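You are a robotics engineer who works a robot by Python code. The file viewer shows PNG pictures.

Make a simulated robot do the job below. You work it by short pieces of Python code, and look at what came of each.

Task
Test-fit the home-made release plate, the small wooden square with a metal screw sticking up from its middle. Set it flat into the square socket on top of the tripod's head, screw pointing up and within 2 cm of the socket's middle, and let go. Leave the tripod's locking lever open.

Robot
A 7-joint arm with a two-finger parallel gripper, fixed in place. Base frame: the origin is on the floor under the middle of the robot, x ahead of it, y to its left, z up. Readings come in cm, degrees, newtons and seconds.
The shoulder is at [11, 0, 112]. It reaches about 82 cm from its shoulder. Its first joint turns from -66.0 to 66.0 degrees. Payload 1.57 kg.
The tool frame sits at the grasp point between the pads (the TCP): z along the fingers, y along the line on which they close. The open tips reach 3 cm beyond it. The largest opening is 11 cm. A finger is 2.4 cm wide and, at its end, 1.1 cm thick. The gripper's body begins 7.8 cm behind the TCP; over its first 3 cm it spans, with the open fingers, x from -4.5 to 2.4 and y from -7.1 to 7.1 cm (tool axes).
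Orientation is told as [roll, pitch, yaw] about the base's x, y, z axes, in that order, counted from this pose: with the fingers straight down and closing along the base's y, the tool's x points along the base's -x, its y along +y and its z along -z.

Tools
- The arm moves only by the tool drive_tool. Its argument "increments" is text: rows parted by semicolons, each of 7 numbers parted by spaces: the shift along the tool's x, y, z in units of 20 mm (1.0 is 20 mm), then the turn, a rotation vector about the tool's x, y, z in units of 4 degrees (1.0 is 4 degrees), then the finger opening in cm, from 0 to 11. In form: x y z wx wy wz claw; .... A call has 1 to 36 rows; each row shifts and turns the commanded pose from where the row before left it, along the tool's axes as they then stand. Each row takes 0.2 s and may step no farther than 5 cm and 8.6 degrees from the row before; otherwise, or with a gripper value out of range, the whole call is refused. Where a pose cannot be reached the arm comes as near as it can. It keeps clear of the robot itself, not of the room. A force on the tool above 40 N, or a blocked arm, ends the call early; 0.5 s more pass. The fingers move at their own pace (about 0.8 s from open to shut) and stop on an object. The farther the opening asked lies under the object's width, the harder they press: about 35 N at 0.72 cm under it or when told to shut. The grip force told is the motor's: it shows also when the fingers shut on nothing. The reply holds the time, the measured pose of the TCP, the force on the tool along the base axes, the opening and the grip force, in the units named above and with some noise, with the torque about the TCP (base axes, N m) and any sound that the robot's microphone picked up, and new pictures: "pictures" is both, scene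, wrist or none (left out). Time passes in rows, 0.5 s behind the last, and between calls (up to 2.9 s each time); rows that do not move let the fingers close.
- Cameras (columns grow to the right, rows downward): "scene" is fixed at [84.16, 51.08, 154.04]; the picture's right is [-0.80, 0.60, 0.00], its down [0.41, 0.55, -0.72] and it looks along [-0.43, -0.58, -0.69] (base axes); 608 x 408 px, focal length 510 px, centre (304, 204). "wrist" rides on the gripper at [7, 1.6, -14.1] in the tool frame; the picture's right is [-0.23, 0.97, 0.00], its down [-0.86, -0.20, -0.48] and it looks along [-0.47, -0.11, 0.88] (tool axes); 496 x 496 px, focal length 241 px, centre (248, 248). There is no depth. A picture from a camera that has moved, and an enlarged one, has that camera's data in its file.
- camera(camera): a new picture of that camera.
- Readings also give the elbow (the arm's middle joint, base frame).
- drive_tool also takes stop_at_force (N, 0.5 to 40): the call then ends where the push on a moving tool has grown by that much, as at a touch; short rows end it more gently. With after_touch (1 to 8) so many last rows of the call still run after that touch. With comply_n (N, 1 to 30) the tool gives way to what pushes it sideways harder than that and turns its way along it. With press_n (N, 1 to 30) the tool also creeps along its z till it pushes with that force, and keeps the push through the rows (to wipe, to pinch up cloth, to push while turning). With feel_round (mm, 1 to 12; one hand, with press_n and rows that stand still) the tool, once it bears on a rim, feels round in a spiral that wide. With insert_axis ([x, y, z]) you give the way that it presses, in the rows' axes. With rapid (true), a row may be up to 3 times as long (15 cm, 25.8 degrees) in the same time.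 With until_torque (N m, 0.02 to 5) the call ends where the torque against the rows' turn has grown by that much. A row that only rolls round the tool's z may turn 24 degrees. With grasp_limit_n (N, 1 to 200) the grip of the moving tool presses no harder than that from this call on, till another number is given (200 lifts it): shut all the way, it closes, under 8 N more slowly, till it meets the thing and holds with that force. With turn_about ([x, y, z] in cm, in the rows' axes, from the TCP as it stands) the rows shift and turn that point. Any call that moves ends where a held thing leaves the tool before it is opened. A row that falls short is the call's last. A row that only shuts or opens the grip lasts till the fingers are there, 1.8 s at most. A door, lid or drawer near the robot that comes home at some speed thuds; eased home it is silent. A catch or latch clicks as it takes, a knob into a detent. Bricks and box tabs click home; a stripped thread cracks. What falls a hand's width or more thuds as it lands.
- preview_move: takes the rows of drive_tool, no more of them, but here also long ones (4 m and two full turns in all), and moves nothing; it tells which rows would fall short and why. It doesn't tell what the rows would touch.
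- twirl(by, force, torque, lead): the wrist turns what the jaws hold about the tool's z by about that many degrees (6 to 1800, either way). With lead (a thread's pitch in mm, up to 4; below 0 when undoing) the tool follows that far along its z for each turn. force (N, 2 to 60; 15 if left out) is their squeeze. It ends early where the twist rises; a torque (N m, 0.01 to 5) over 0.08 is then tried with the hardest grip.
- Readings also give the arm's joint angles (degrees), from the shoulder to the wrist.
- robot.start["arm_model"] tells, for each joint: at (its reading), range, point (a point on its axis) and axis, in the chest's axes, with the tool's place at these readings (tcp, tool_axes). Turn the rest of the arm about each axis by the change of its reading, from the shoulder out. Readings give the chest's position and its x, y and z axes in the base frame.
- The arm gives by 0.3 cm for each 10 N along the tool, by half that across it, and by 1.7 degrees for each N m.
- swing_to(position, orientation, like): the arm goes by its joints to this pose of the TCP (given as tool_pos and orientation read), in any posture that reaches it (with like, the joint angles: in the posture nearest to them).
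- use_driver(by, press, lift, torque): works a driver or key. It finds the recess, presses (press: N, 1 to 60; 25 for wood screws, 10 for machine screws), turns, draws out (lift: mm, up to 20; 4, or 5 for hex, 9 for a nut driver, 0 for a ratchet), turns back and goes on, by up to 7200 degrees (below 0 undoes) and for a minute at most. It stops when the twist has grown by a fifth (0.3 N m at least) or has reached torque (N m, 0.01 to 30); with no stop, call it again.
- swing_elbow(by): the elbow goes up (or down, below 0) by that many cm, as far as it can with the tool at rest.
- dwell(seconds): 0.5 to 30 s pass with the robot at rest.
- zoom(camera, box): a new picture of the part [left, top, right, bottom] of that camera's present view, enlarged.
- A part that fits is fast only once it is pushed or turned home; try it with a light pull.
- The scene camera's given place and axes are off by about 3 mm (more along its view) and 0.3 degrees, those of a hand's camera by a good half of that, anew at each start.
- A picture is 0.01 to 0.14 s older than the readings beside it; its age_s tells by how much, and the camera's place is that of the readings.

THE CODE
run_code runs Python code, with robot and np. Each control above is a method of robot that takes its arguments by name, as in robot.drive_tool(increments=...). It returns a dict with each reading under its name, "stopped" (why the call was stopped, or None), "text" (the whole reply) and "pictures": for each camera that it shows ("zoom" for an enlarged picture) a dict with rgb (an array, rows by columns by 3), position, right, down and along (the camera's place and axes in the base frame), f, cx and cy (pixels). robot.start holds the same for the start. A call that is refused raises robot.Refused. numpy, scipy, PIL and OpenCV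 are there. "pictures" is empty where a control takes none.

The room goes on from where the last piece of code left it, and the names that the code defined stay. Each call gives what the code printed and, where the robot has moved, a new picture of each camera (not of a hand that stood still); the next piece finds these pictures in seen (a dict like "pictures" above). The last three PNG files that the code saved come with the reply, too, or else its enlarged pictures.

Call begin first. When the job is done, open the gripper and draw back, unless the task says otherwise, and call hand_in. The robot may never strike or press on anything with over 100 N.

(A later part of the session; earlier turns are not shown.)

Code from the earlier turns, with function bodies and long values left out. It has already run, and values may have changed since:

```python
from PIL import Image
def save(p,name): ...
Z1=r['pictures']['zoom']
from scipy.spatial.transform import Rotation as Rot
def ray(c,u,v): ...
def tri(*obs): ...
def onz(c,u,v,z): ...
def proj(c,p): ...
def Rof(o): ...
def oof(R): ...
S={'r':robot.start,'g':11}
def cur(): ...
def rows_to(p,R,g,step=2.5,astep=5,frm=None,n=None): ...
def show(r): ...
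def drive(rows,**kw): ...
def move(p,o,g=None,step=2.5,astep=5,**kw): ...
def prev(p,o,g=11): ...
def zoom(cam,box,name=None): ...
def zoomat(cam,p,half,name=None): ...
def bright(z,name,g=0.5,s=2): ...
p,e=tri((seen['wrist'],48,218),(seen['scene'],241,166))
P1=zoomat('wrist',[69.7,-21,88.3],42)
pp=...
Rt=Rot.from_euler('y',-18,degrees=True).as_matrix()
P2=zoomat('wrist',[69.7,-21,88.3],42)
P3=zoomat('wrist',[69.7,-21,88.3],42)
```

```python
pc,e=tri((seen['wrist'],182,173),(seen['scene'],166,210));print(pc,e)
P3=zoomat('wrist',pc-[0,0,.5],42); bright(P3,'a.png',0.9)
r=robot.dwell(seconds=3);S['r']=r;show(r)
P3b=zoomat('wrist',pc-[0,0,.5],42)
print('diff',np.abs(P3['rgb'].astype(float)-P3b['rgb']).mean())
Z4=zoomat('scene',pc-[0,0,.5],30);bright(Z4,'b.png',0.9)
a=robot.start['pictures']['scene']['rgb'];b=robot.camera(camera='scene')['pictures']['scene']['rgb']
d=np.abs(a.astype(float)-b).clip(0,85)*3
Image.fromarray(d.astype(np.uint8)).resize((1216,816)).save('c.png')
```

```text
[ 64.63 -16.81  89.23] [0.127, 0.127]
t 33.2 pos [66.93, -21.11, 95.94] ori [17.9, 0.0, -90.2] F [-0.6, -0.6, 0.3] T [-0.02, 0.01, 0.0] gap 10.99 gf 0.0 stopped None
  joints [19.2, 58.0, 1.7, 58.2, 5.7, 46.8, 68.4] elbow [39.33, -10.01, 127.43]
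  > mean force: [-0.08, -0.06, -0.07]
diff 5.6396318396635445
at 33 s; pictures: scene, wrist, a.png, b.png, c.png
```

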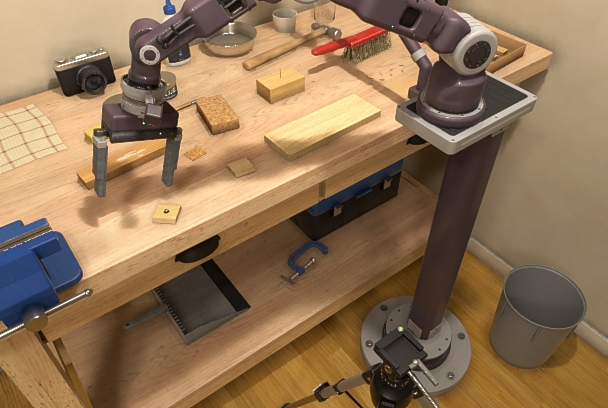

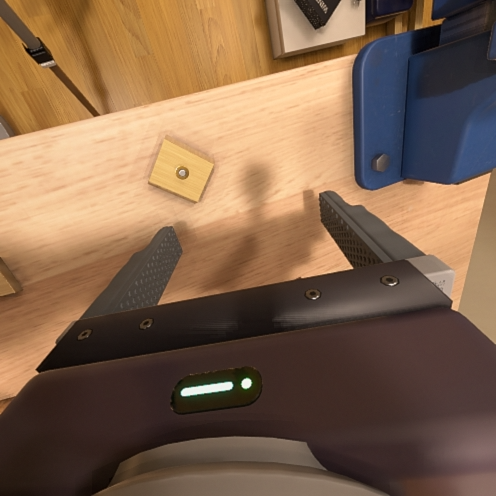

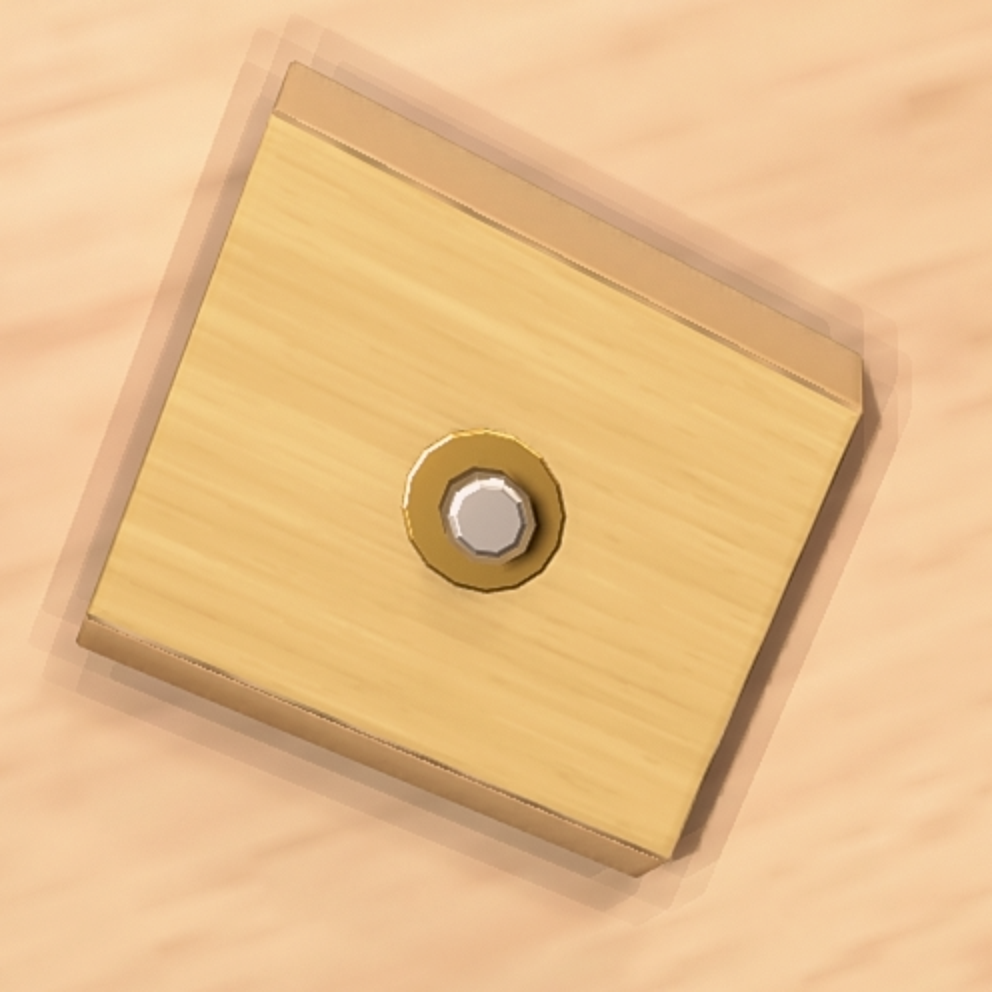

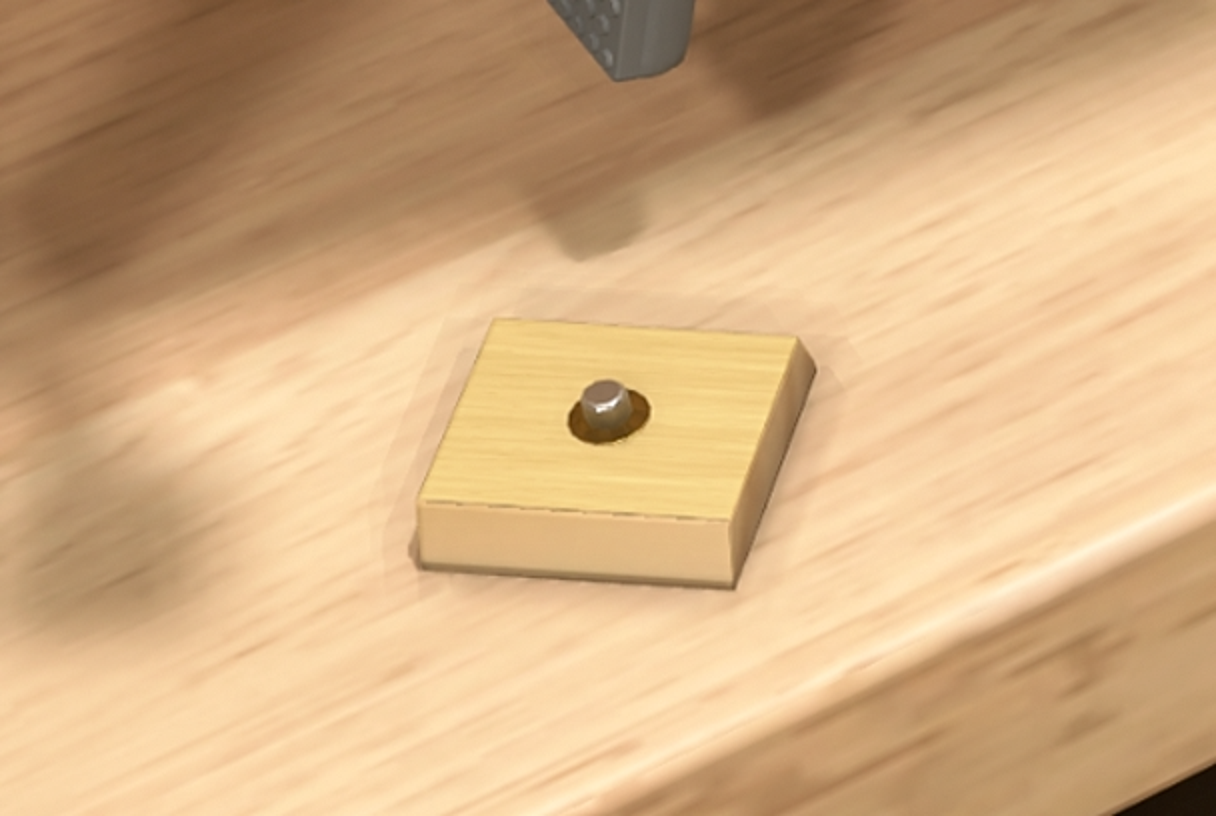

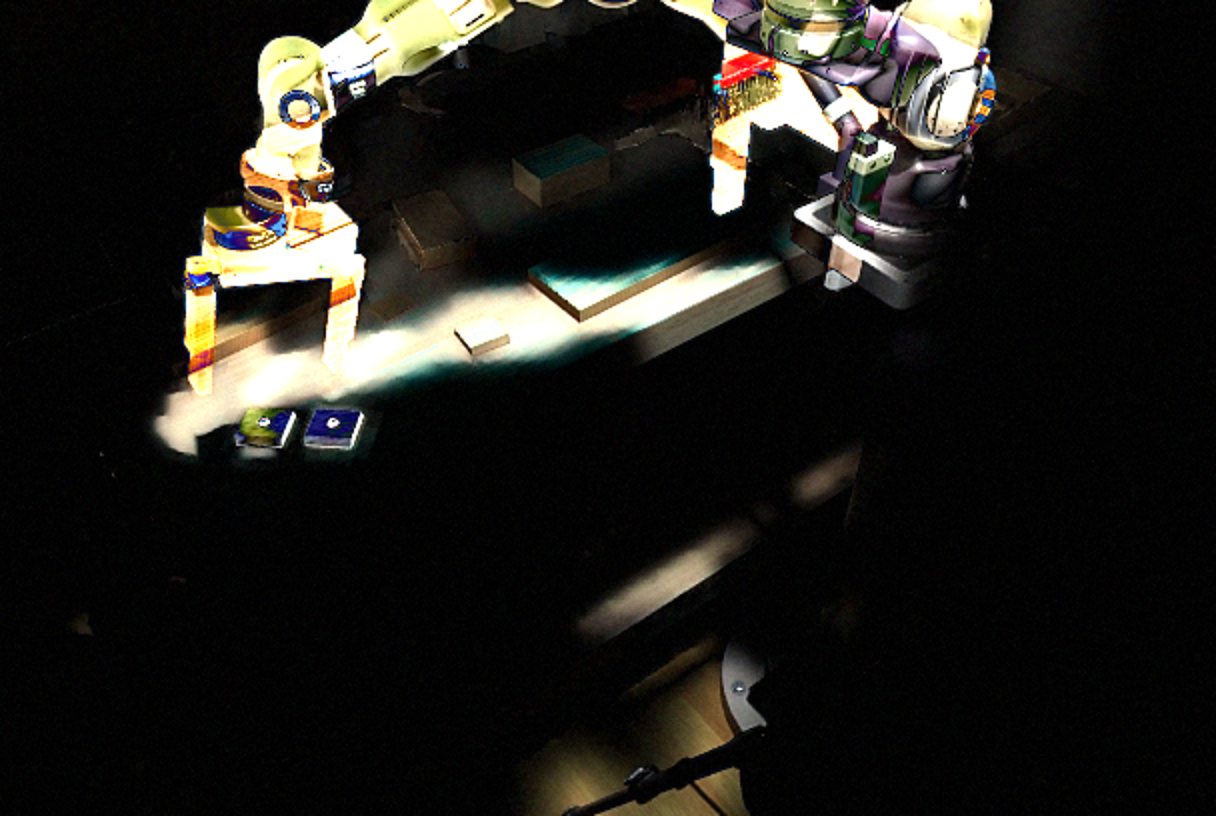

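```python
pp={'tW':((797,337),(89,616)),'tN':((729,519),(273,112)),'tE':((419,499),(861,411)),'tS':((493,319),(670,860)),'bW':((817,370),(77,642)),'bN':((735,588),(293,61)),'bE':((420,567),(862,358)),'screw':((604,393),(488,519))}
Q={}
for k,(a,b) in pp.items(): 
    Q[k],e=tri((Z4,a[0]/2,a[1]/2),(P3,b[0]/2,b[1]/2));print(k,Q[k],e)
Q['bS']=onz(P3,637/2,877/2,Q['bW'][2])
for a,b in (('tW','tN'),('tN','tE'),('tE','tS'),('tS','tW'),('bW','bN'),('bN','bE'),('bE','bS'),('bS','bW')):
    d=Q[b]-Q[a];print(a,b,np.linalg.norm(d).round(2),np.degrees(np.arctan2(d[1],d[0])).round(1))
for yaw in (-41,49,139,-131):
    print(yaw);prev([64.6,-16.8,90.9],[0,0,yaw])
```

```text
tW [ 61.88 -16.79  88.74] [0.104, 0.104]
tN [ 64.2  -14.17  88.75] [0.096, 0.096]
tE [ 67.32 -16.98  88.71] [0.088, 0.088]
tS [ 65.02 -19.62  88.67] [0.106, 0.106]
bW [ 61.62 -17.06  87.76] [0.106, 0.106]
bN [ 64.43 -13.91  87.8 ] [0.089, 0.089]
bE [ 67.6  -16.76  87.77] [0.108, 0.108]
screw [ 64.6  -16.88  89.17] [0.097, 0.097]
tW tN 3.5 48.5
tN tE 4.2 -41.9
tE tS 3.51 -131.0
tS tW 4.23 137.9
bW bN 4.22 48.3
bN bE 4.26 -42.0
bE bS 4.27 -133.3
bS bW 4.14 137.4
-41
every row is in reach
49
every row is in reach
139
would fall short: row 16, 17 (row 16: joint 7 at its end (1 is at the shoulder); short by 0.3 cm and 7.0 degrees; another posture of the arm reaches the last pose)
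-131
every row is in reach
at 33 s; pictures: scene, wrist
```

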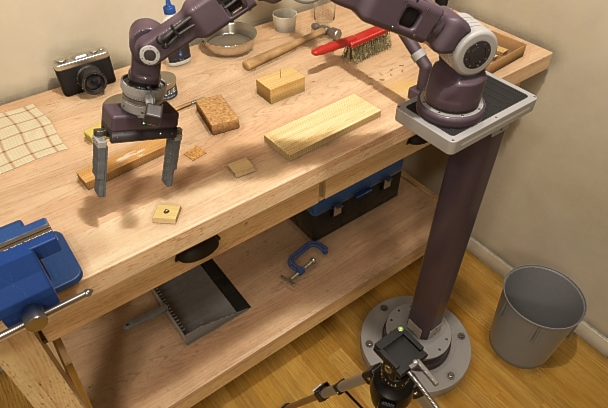

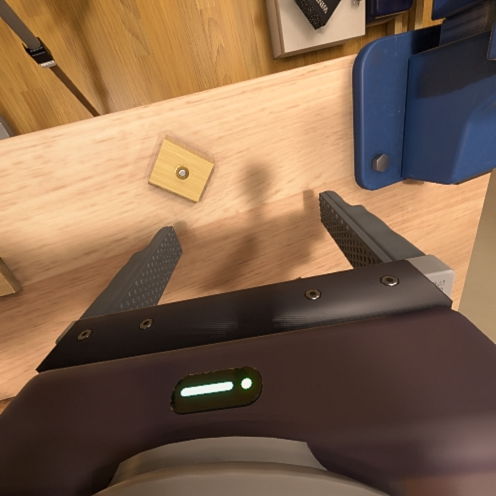

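```python
w=seen['wrist'];print('vise',onz(w,355,62,89),onz(w,360,185,89),onz(w,405,60,95),'edge',onz(w,200,93,87.8))
pc=np.mean([Q[k] for k in('tW','tN','tE','tS')],axis=0);print(pc)
move([pc[0],pc[1],96],[0,0,-131.7],g=6.5,step=2,astep=5)
P4=zoomat('wrist',pc,55); bright(P4,'a.png',0.9)
```

```text
vise [ 80.98 -12.34  89.  ] [ 81.31 -22.95  89.  ] [ 79.84 -13.39  95.  ] edge [ 67.86 -11.75  87.8 ]
[ 64.61 -16.89  88.72]
t 35.6 pos [64.4, -17.14, 96.25] ori [0.2, -0.1, -131.7] F [0.2, -0.3, 0.0] T [0.03, 0.0, -0.03] gap 6.54 gf 0.0 stopped None
  joints [10.8, 66.2, -7.5, 37.9, 7.0, 76.1, 116.2] elbow [42.27, -6.28, 122.72]
  > joints allow a turn about the tool's z of: [60.0, -320.0]
at 36 s; pictures: scene, wrist, a.png
```

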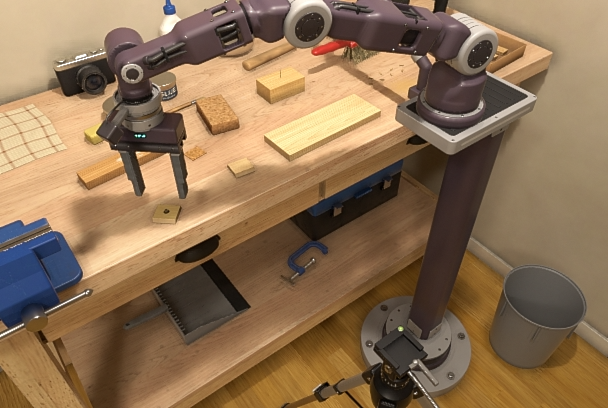

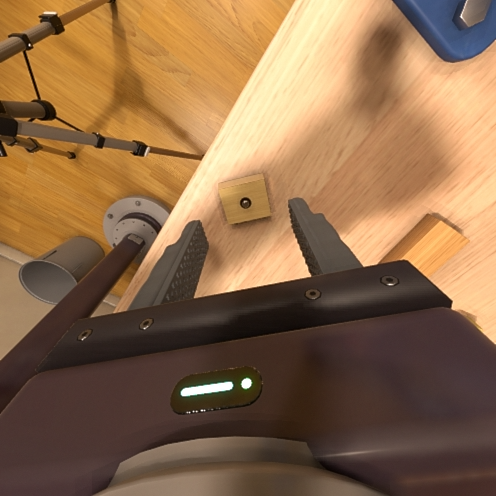

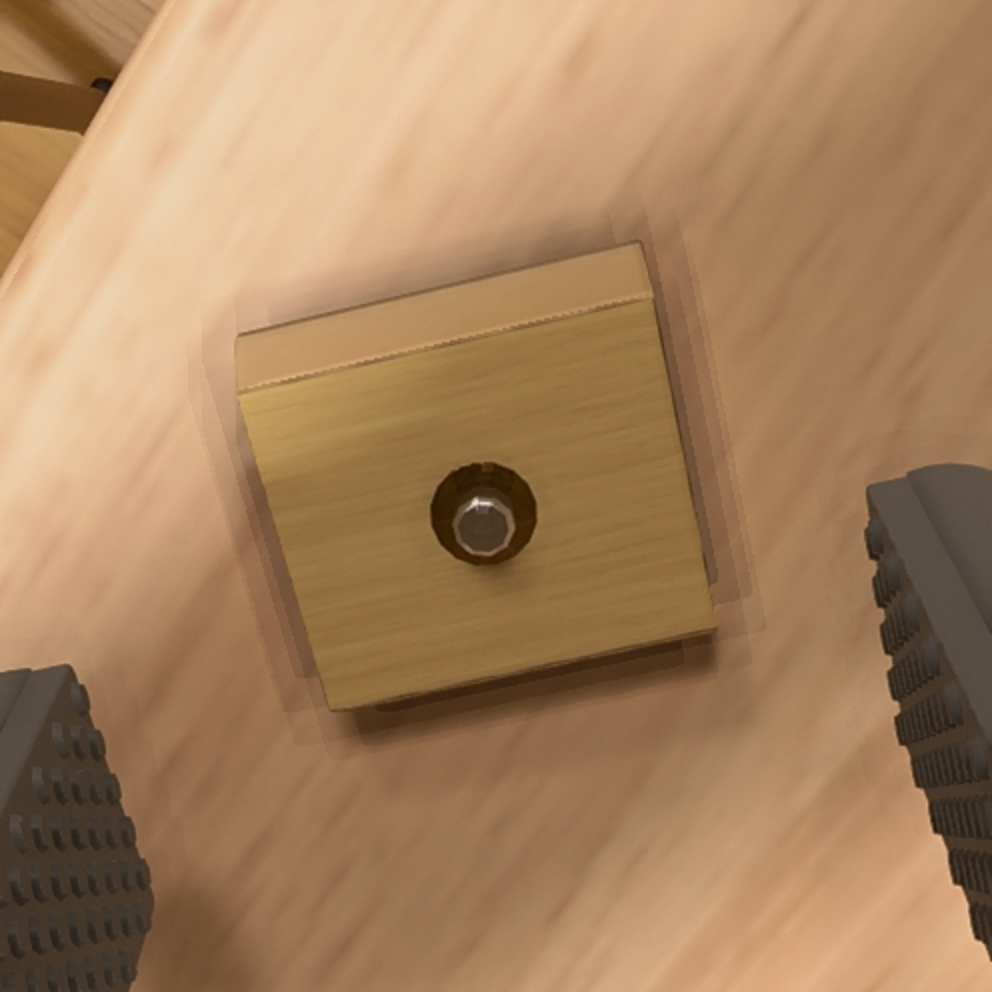

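```python
c4={'tN':(239,395),'tE':(653,296),'tS':(716,625),'tW':(330,710)}
for k,(u,v) in c4.items(): print(k,onz(P4,u/2,v/2,88.72),Q[k])
pc4=np.mean([onz(P4,u/2,v/2,88.72) for u,v in c4.values()],axis=0);print(pc4)
if np.linalg.norm(pc4-pc)<0.4:
    tgt=(pc+pc4)/2
    move([tgt[0],tgt[1],92.6],[0,0,-131.7],step=1)
    move([tgt[0],tgt[1],92.4],[0,0,-131.7],step=1)
    P5=zoomat('wrist',pc,65); bright(P5,'a.png',0.9)
```

```text
tN [ 64.03 -14.14  88.72] [ 64.2  -14.17  88.75]
tE [ 67.18 -16.93  88.72] [ 67.32 -16.98  88.71]
tS [ 64.83 -19.53  88.72] [ 65.02 -19.62  88.67]
tW [ 61.69 -16.73  88.72] [ 61.88 -16.79  88.74]
[ 64.43 -16.83  88.72]
t 36.7 pos [64.63, -16.45, 92.46] ori [0.1, 0.0, -131.7] F [-0.3, 1.0, 0.3] T [0.02, -0.03, 0.0] gap 6.54 gf 0.0 stopped None
  joints [10.0, 68.6, -8.0, 41.1, 7.8, 70.6, 116.1] elbow [42.58, -6.13, 121.71]
  > joints allow a turn about the tool's z of: [60.0, -320.0]
t 37.3 pos [64.58, -16.97, 92.39] ori [0.2, 0.0, -131.7] F [-0.1, -0.1, 0.5] T [0.01, -0.01, 0.0] gap 6.54 gf 0.0 stopped None
  joints [10.5, 68.8, -8.0, 41.2, 7.8, 70.3, 115.7] elbow [42.54, -6.3, 121.39]
  > joints allow a turn about the tool's z of: [60.0, -320.0]
at 37 s; pictures: scene, wrist, a.png
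```

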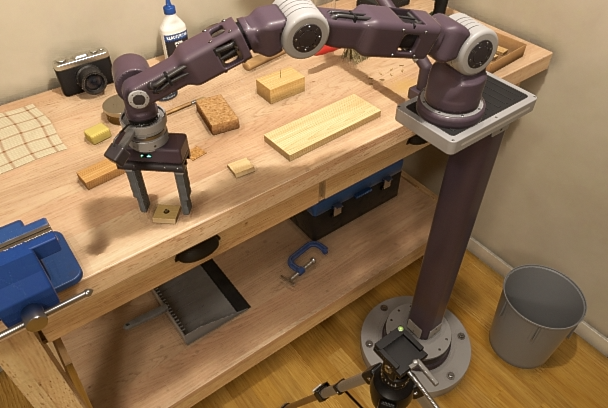

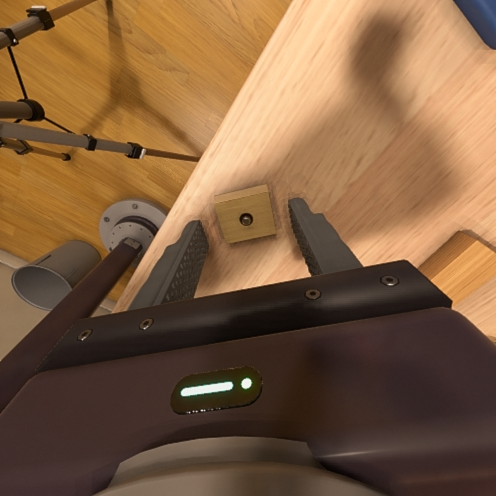

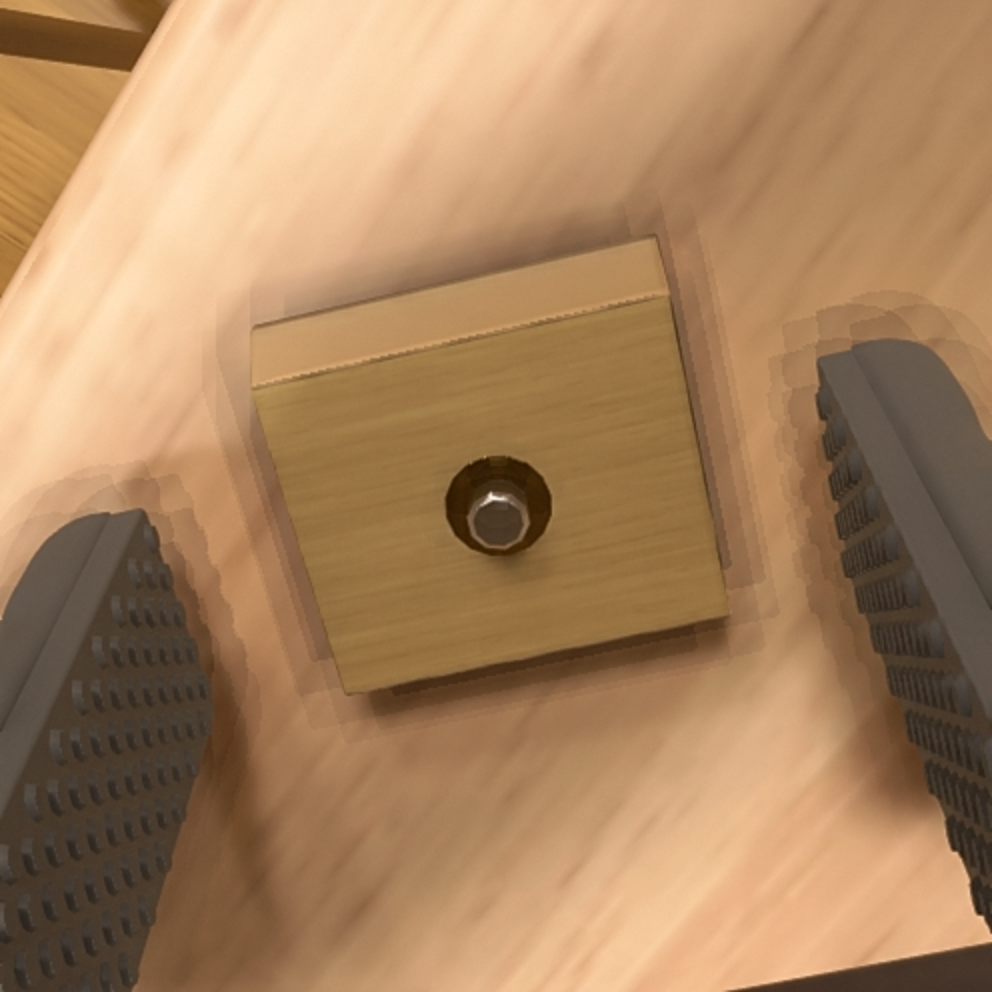

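```python
def rel(d,g=None,n=1,w=(0,0,0),hold=0,**kw):
    if g is None:g=S['g']
    S['g']=g
    p,R=cur();dt=R.T@np.array(d,float)/n/2;wt=R.T@np.array(w,float)/n/4
    rows=[' '.join('%.4f'%x for x in (*dt,*wt))+' %.2f'%g]*n+['0 0 0 0 0 0 %.2f'%g]*hold
    return drive(rows,**kw)
rel([0,0,-1.0],n=3,stop_at_force=4)
r=rel([0,0,-1.1],n=14,stop_at_force=3)
r=robot.dwell(seconds=1);S['r']=r;show(r)
Z5=zoomat('scene',pc,30);bright(Z5,'b.png',0.9)
```

```text
t 38.3 pos [64.33, -16.91, 91.47] ori [0.2, 0.0, -131.7] F [-0.4, -0.1, 0.1] T [0.03, -0.03, 0.01] gap 6.54 gf 0.0 stopped None
  joints [10.3, 69.3, -8.1, 42.0, 8.0, 69.0, 115.6] elbow [42.79, -6.06, 121.55]
  > joints allow a turn about the tool's z of: [60.0, -320.0]
t 40.6 pos [64.55, -16.94, 91.03] ori [0.2, 0.0, -131.7] F [-1.0, 0.7, 1.0] T [-0.01, 0.02, 0.01] gap 6.54 gf 0.1 stopped stopped in row 9: the force on the tool changed by as much as was asked; the commanded pose now lies on the row's line, as far along as the tool got
  joints [10.5, 70.2, -7.9, 41.2, 7.9, 69.0, 115.6] elbow [43.03, -6.31, 121.06]
  > joints allow a turn about the tool's z of: [60.0, -320.0]
  > stopped in row 9: the force on the tool changed by as much as was asked; the commanded pose now lies on the row's line, as far along as the tool got
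t 41.6 pos [64.55, -16.93, 91.04] ori [0.2, 0.0, -131.7] F [-0.2, -0.7, 1.2] T [-0.01, -0.01, 0.0] gap 6.54 gf 0.0 stopped None
  joints [10.5, 70.1, -7.9, 41.2, 7.9, 69.0, 115.6] elbow [43.03, -6.31, 121.06]
  > mean force: [-0.19, 0.23, 0.2]
at 42 s; pictures: scene, wrist, b.png
```

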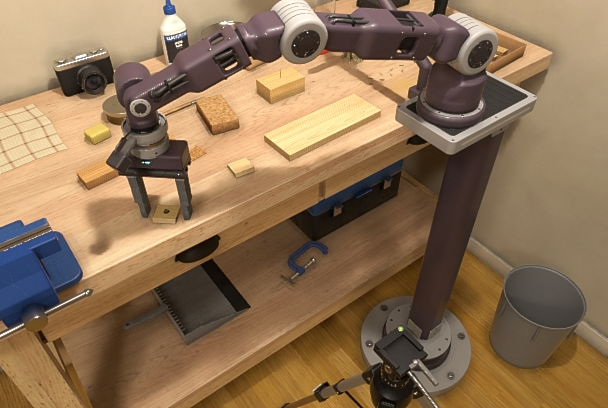

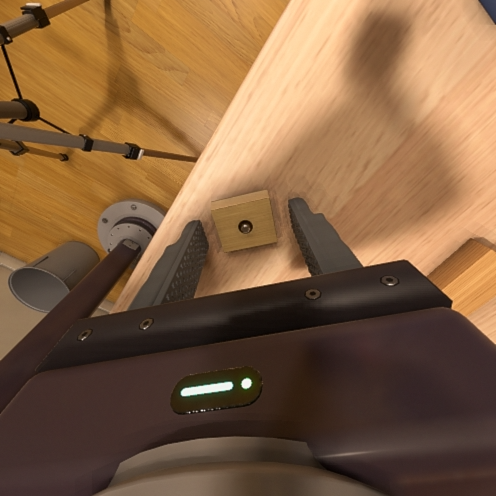

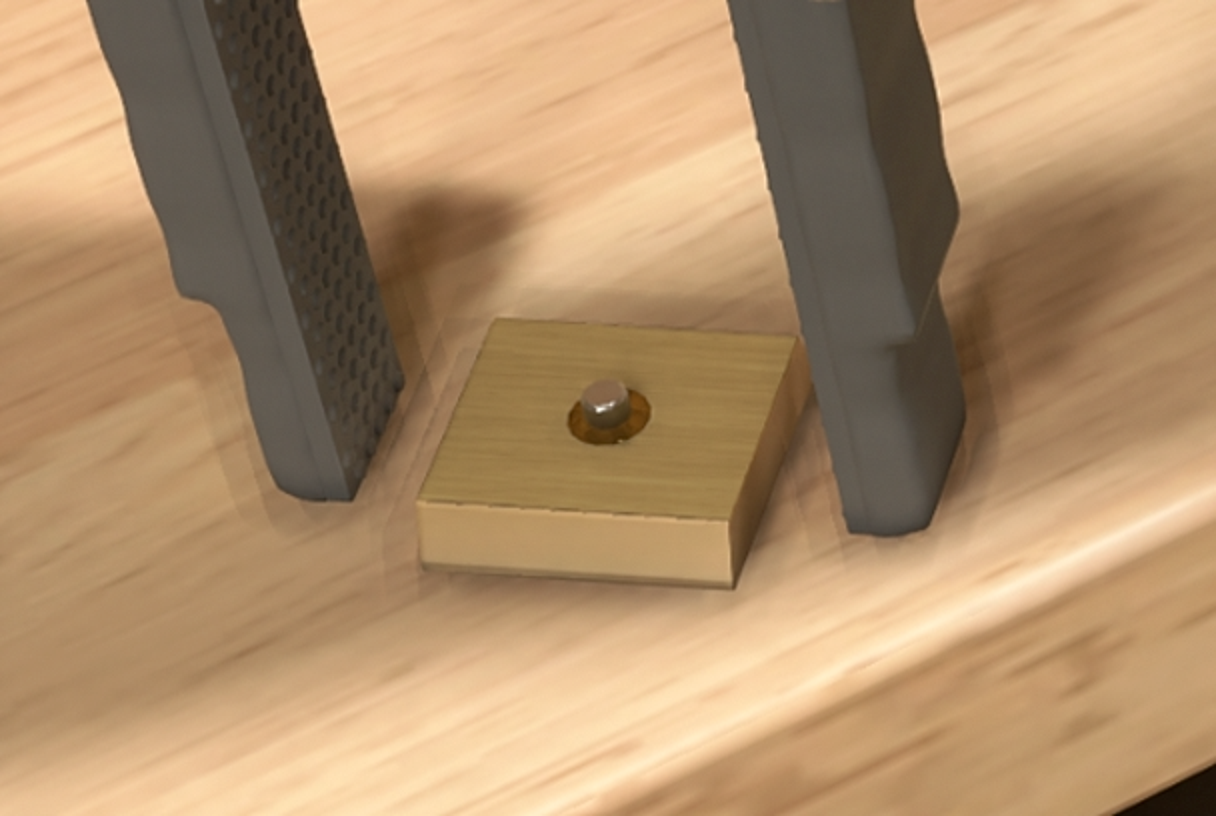

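```python
r=rel([0,0,0.55],n=3,hold=3,g=5.2)
P6=zoomat('wrist',pc+[0,0,.25],65); bright(P6,'a.png',0.9)
Z6=zoomat('scene',pc,30);bright(Z6,'b.png',0.9)
```

```text
t 42.9 pos [64.58, -17.16, 91.46] ori [0.2, 0.0, -131.7] F [0.2, -0.6, 0.2] T [-0.02, 0.01, 0.06] gap 5.25 gf 0.1 stopped None
  joints [10.6, 69.6, -8.0, 41.2, 7.9, 69.5, 115.5] elbow [42.8, -6.04, 121.31]
  > mean force: [0.05, 0.1, 0.07]
  > joints allow a turn about the tool's z of: [60.0, -320.0]
at 43 s; pictures: scene, wrist, a.png, b.png
```

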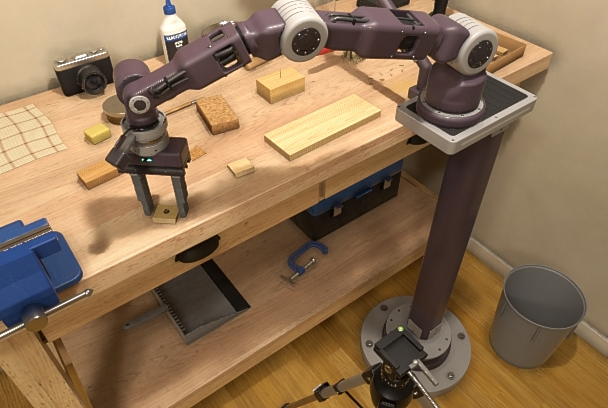

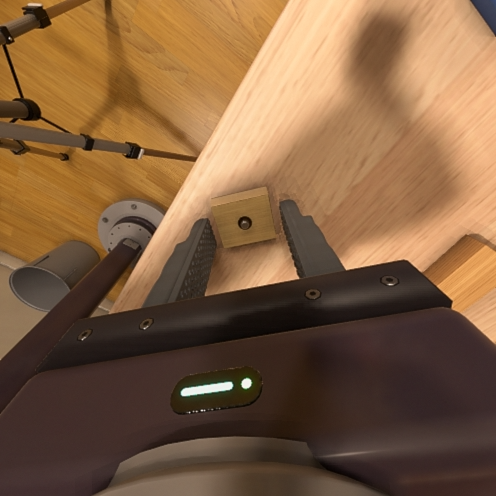

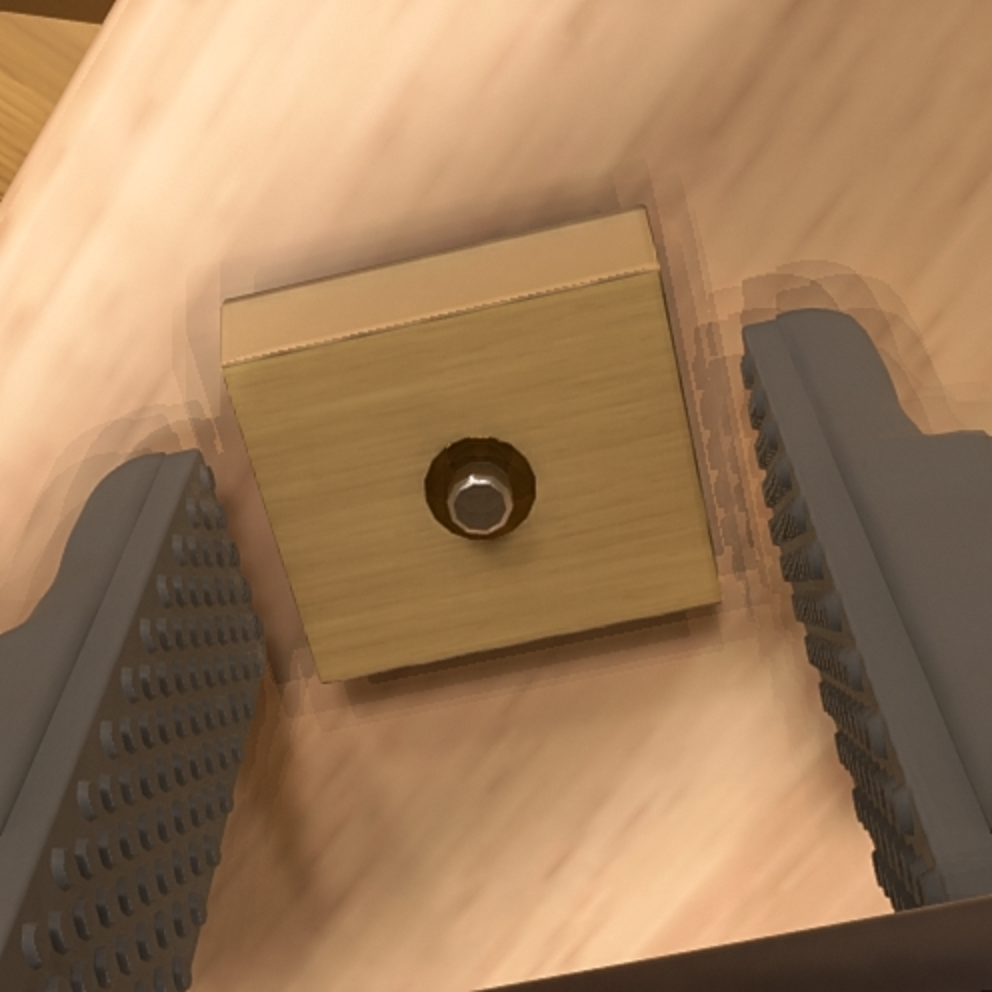

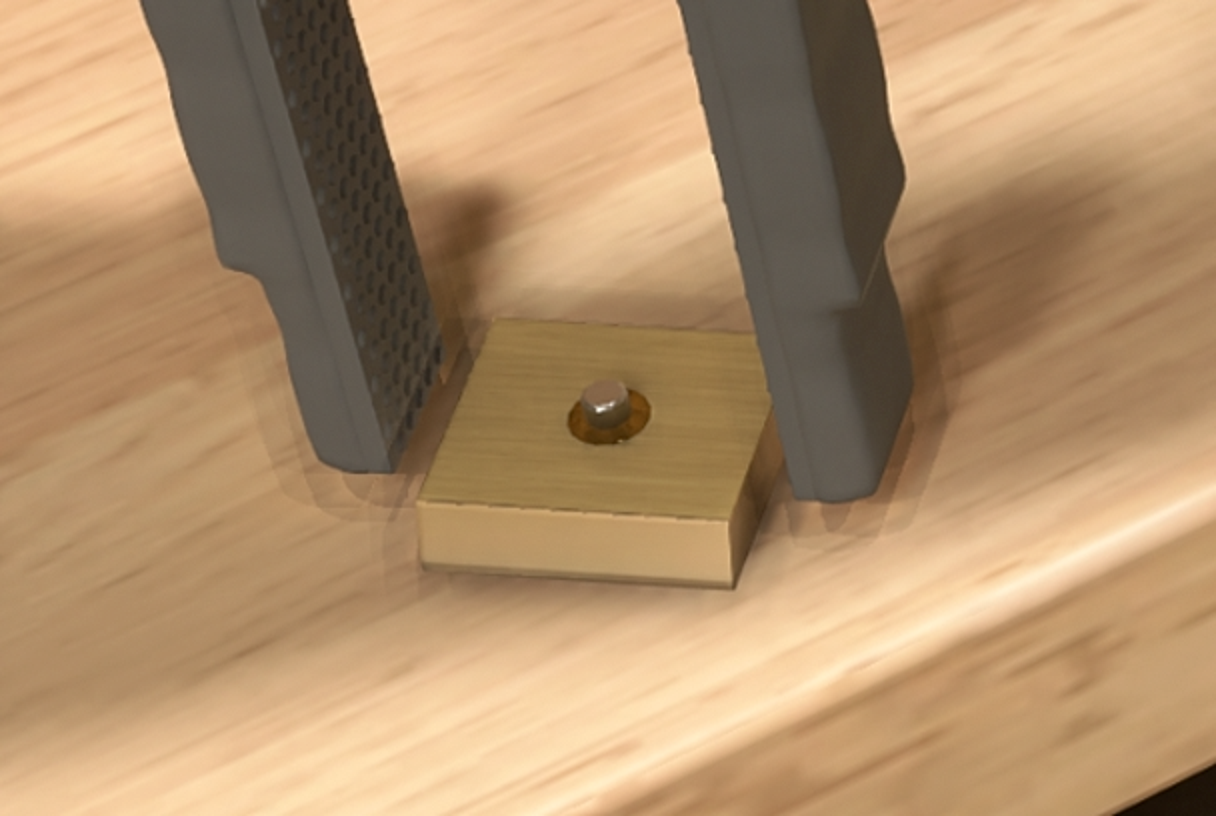

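```python
r=rel([-0.03,0.22,0.09],n=2,hold=4)
r=robot.dwell(seconds=1);S['r']=r;show(r)
P6=zoomat('wrist',pc+[0,0,.25],65); bright(P6,'a.png',0.9)
```

```text
t 44.2 pos [64.5, -16.9, 91.53] ori [0.2, 0.0, -131.7] F [-0.4, 0.5, 0.4] T [-0.02, 0.02, 0.0] gap 5.25 gf 0.2 stopped None
  joints [10.3, 69.5, -8.0, 41.4, 7.9, 69.5, 115.7] elbow [42.83, -6.14, 121.19]
  > mean force: [0.21, 0.13, -0.11]
  > joints allow a turn about the tool's z of: [60.0, -320.0]
t 45.2 pos [64.5, -16.9, 91.53] ori [0.2, 0.0, -131.7] F [0.5, -0.7, -0.8] T [-0.03, -0.02, 0.01] gap 5.25 gf 0.0 stopped None
  joints [10.3, 69.5, -8.0, 41.4, 7.9, 69.5, 115.7] elbow [42.83, -6.14, 121.19]
  > mean force: [0.06, -0.16, -0.05]
at 45 s; pictures: scene, wrist, a.png
```

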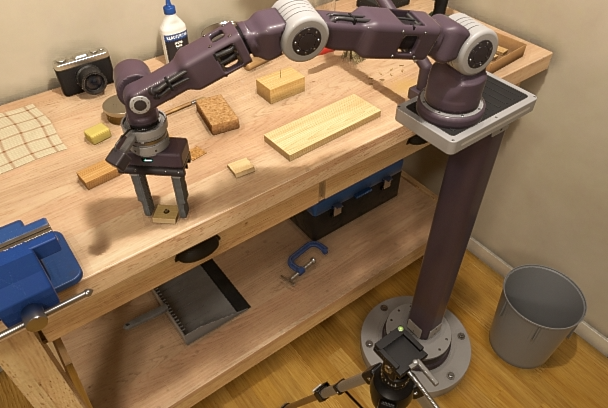

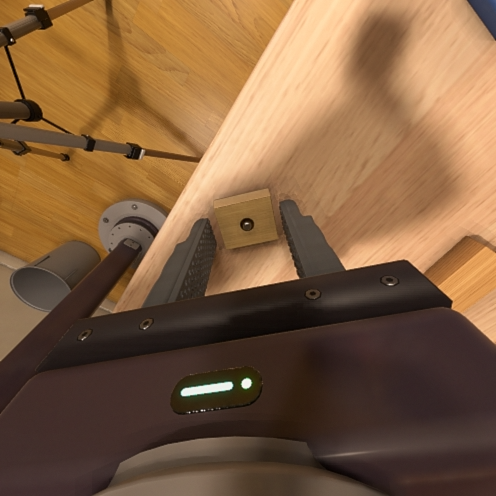

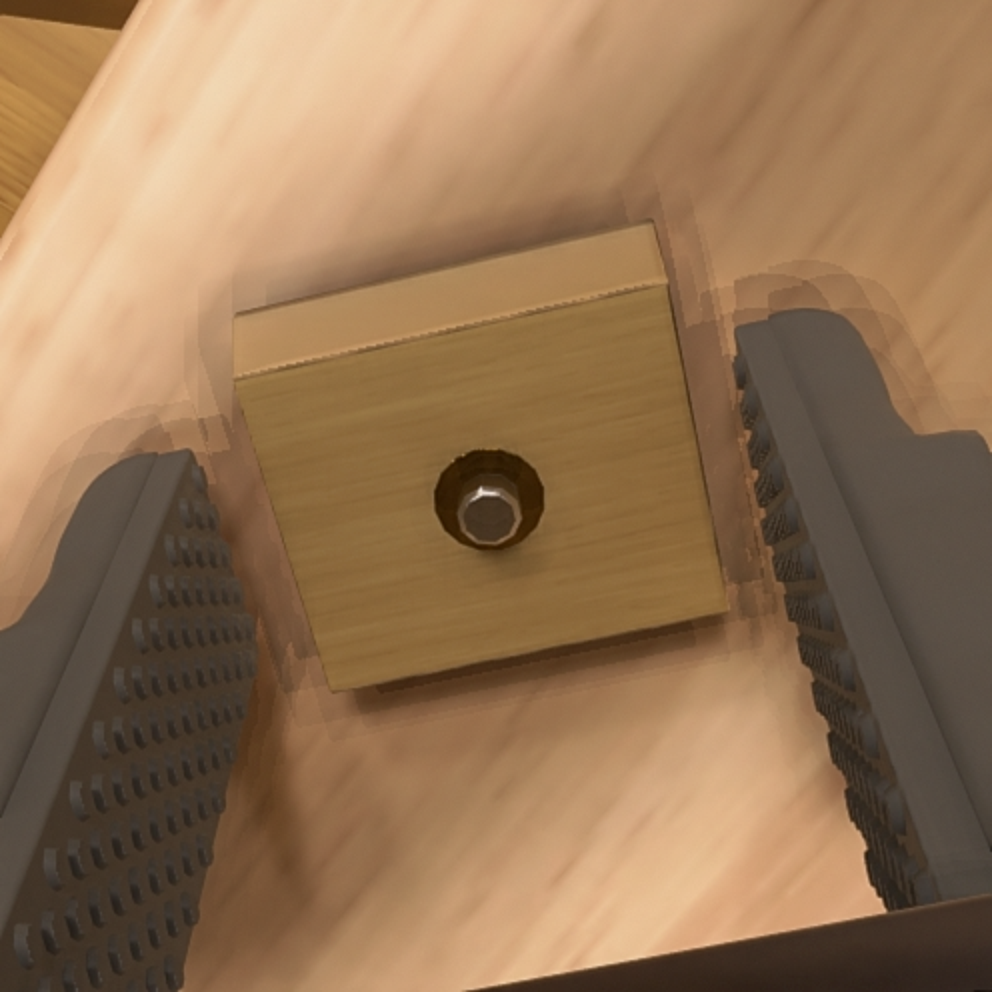

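```python
r=rel([0,0,0],g=0,n=1,hold=6,grasp_limit_n=20)
Gp=cur()
box=[180,160,310,290]
G0=zoom('wrist',box); bright(G0,'a.png',0.9)
r=rel([0,0,2.0],n=5,hold=2)
G1=zoom('wrist',box); bright(G1,'b.png',0.9)
Z7=zoomat('scene',pc+[0,0,1.5],30);bright(Z7,'c.png',0.9)
```

```text
t 47.8 pos [64.5, -16.9, 91.54] ori [0.2, 0.0, -131.7] F [-0.7, 0.6, 0.5] T [0.0, -0.01, -0.01] gap 4.1 gf 20.4 stopped None
  joints [10.3, 69.5, -8.0, 41.4, 7.9, 69.5, 115.7] elbow [42.83, -6.14, 121.19]
  > mean force: [-0.08, -0.1, -0.01]
  > joints allow a turn about the tool's z of: [60.0, -320.0]
t 49.3 pos [64.5, -16.68, 93.54] ori [0.2, 0.0, -131.6] F [-0.1, 0.1, 0.5] T [0.0, -0.03, -0.01] gap 4.1 gf 20.4 stopped None
  joints [10.3, 68.0, -7.9, 40.0, 7.6, 72.3, 116.1] elbow [42.64, -6.12, 122.32]
  > mean force: [-0.28, -0.27, 0.07]
  > joints allow a turn about the tool's z of: [60.0, -320.0]
at 49 s; pictures: scene, wrist, a.png, b.png, c.png
```

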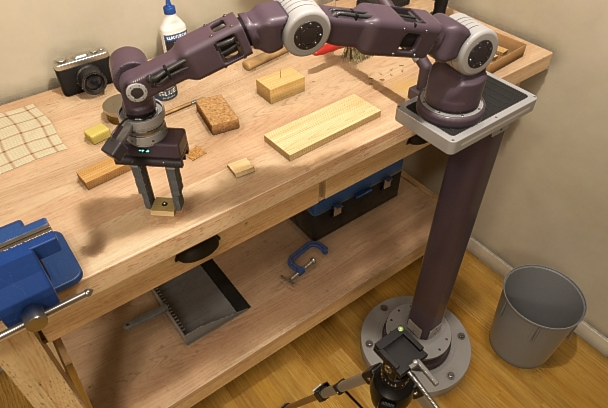

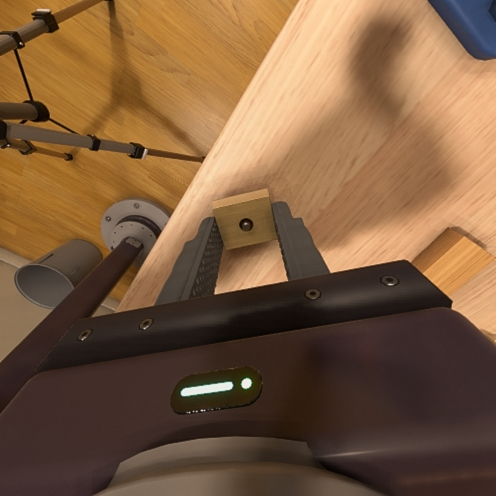

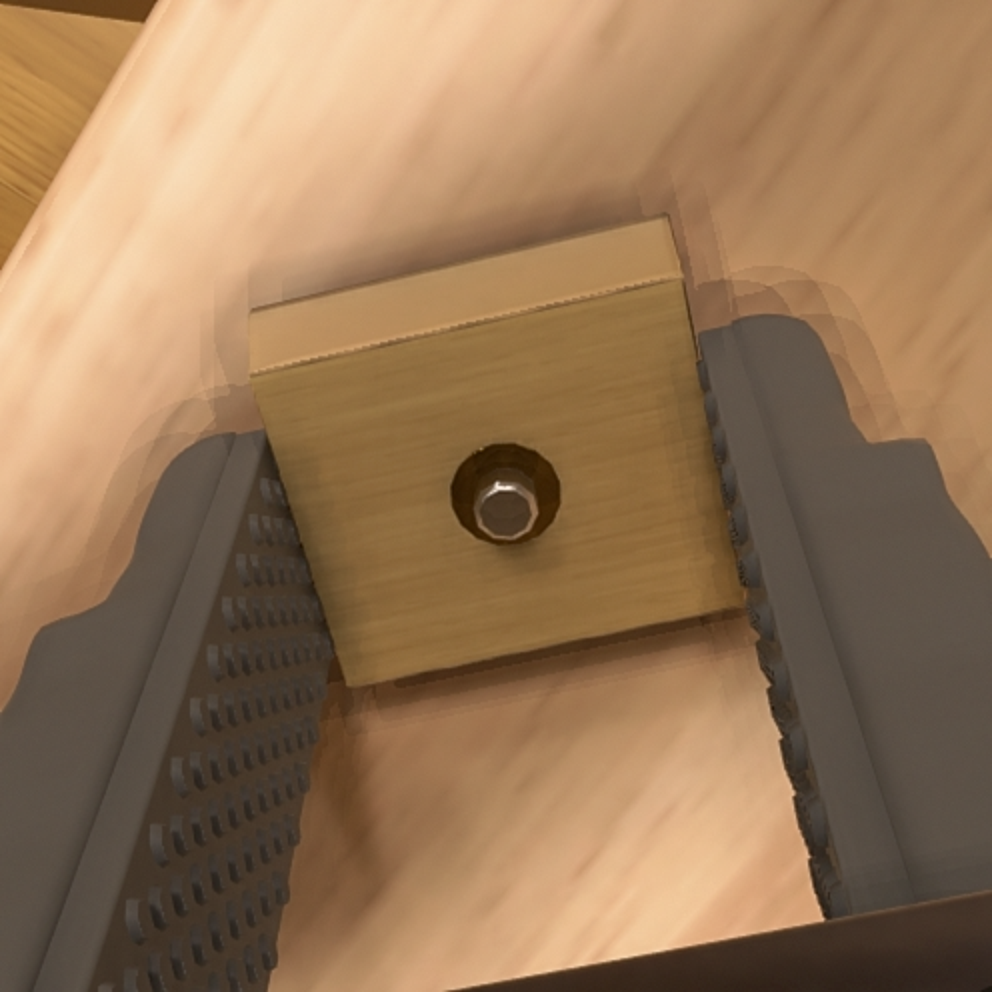

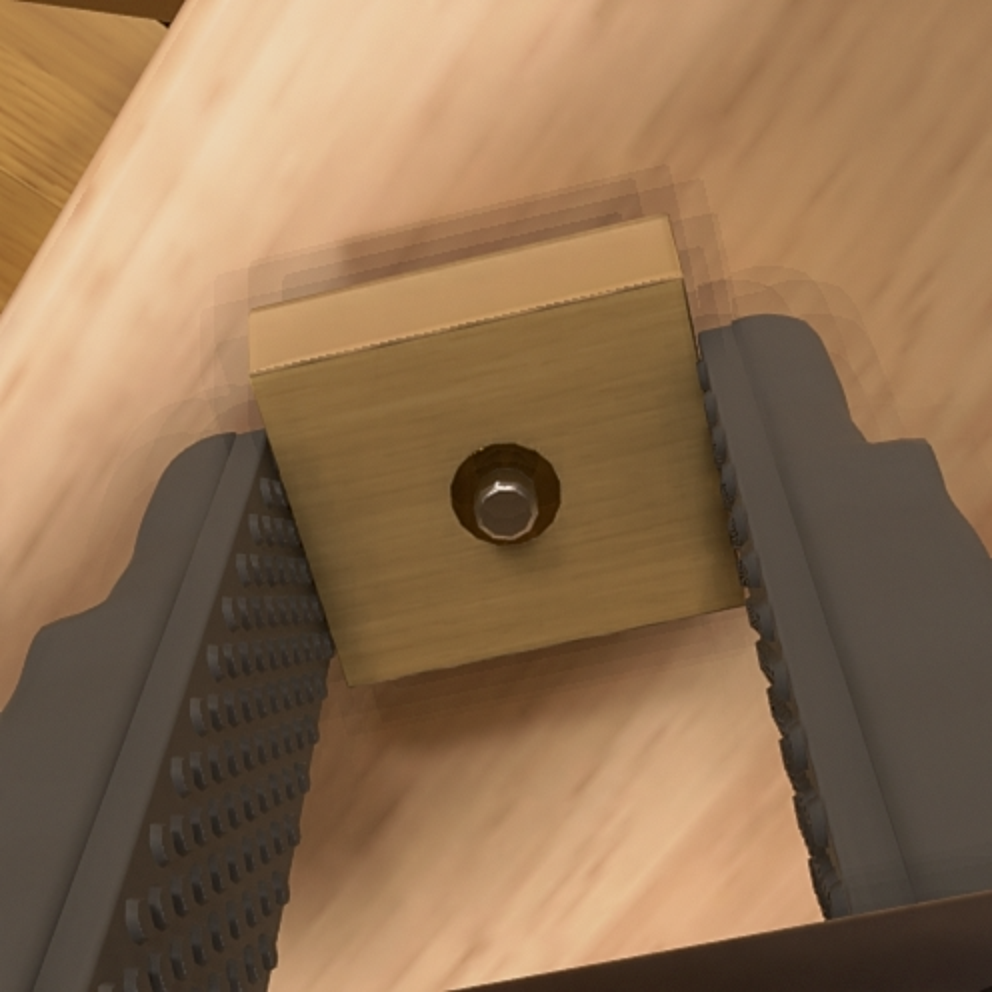

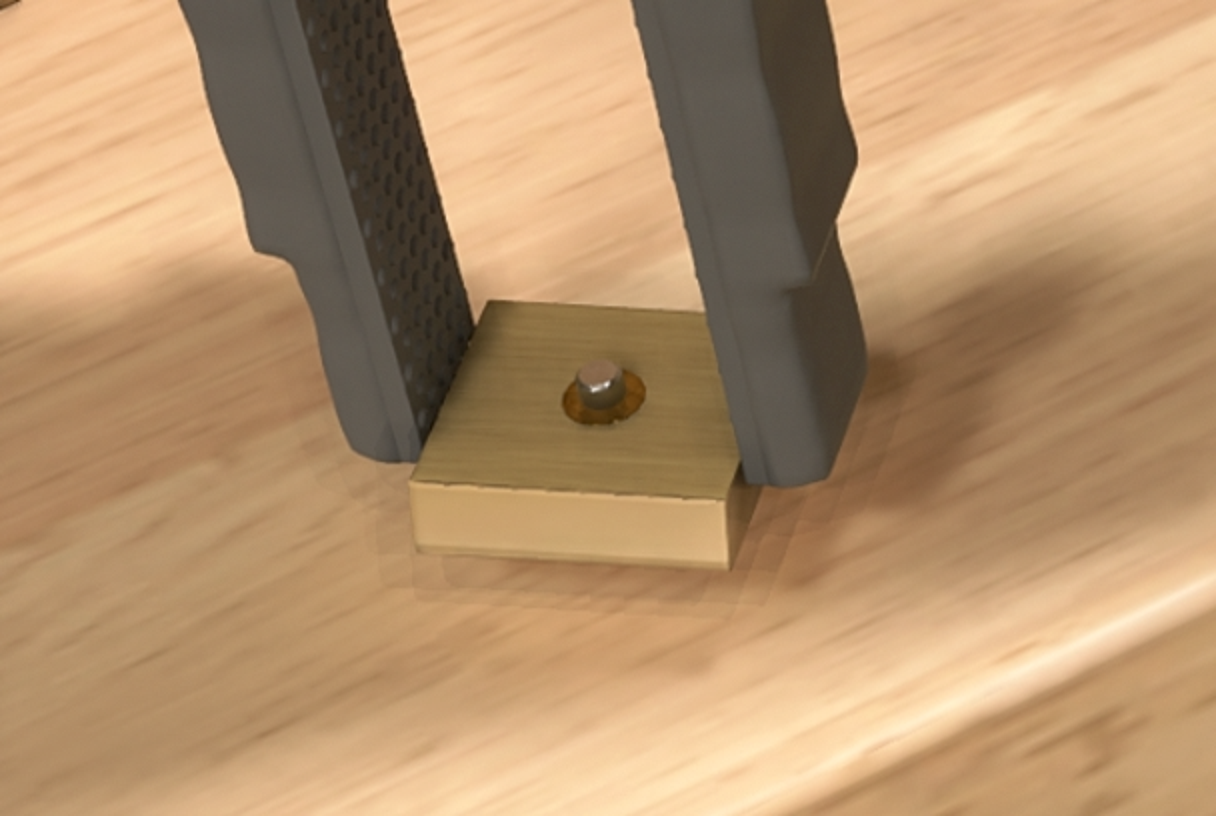

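```python
move([60,-12,100],[0,0,-125],step=1.2,astep=4)
prev([45,25.4,94],[0,0,-90],g=0)
move([45,25.4,94],[0,0,-90],step=1.8,astep=4)
move([45,25.4,86],[0,0,-90],step=1.0,astep=4)
G2=zoom('wrist',[180,140,320,280]); bright(G2,'a.png',0.55)
```

```text
t 51.4 pos [59.92, -12.08, 100.05] ori [-0.2, 0.3, -125.3] F [0.7, 0.3, 0.1] T [-0.04, -0.03, -0.01] gap 4.1 gf 20.4 stopped None
  joints [3.9, 50.2, -10.7, 65.1, 9.4, 65.6, 110.4] elbow [38.46, -2.32, 131.42]
  > joints allow a turn about the tool's z of: [70.0, -330.0]
every row is in reach
t 56.4 pos [45.17, 25.19, 94.12] ori [-0.2, -0.1, -90.0] F [0.0, -0.8, -0.4] T [-0.01, -0.02, 0.02] gap 4.1 gf 20.6 stopped None
  joints [-47.4, 43.5, -7.4, 96.4, 7.9, 40.9, 126.0] elbow [28.0, 18.24, 134.84]
  > joints allow a turn about the tool's z of: [70.0, -360.0]
t 58.5 pos [44.94, 25.26, 85.78] ori [-0.3, -0.1, -90.0] F [-0.5, 0.2, -0.1] T [-0.03, -0.02, 0.03] gap 4.1 gf 20.2 stopped None
  joints [-46.9, 54.1, -6.1, 97.2, 10.4, 29.5, 124.2] elbow [30.8, 21.0, 129.64]
  > joints allow a turn about the tool's z of: [80.0, -360.0]
at 59 s; pictures: scene, wrist, a.png
```

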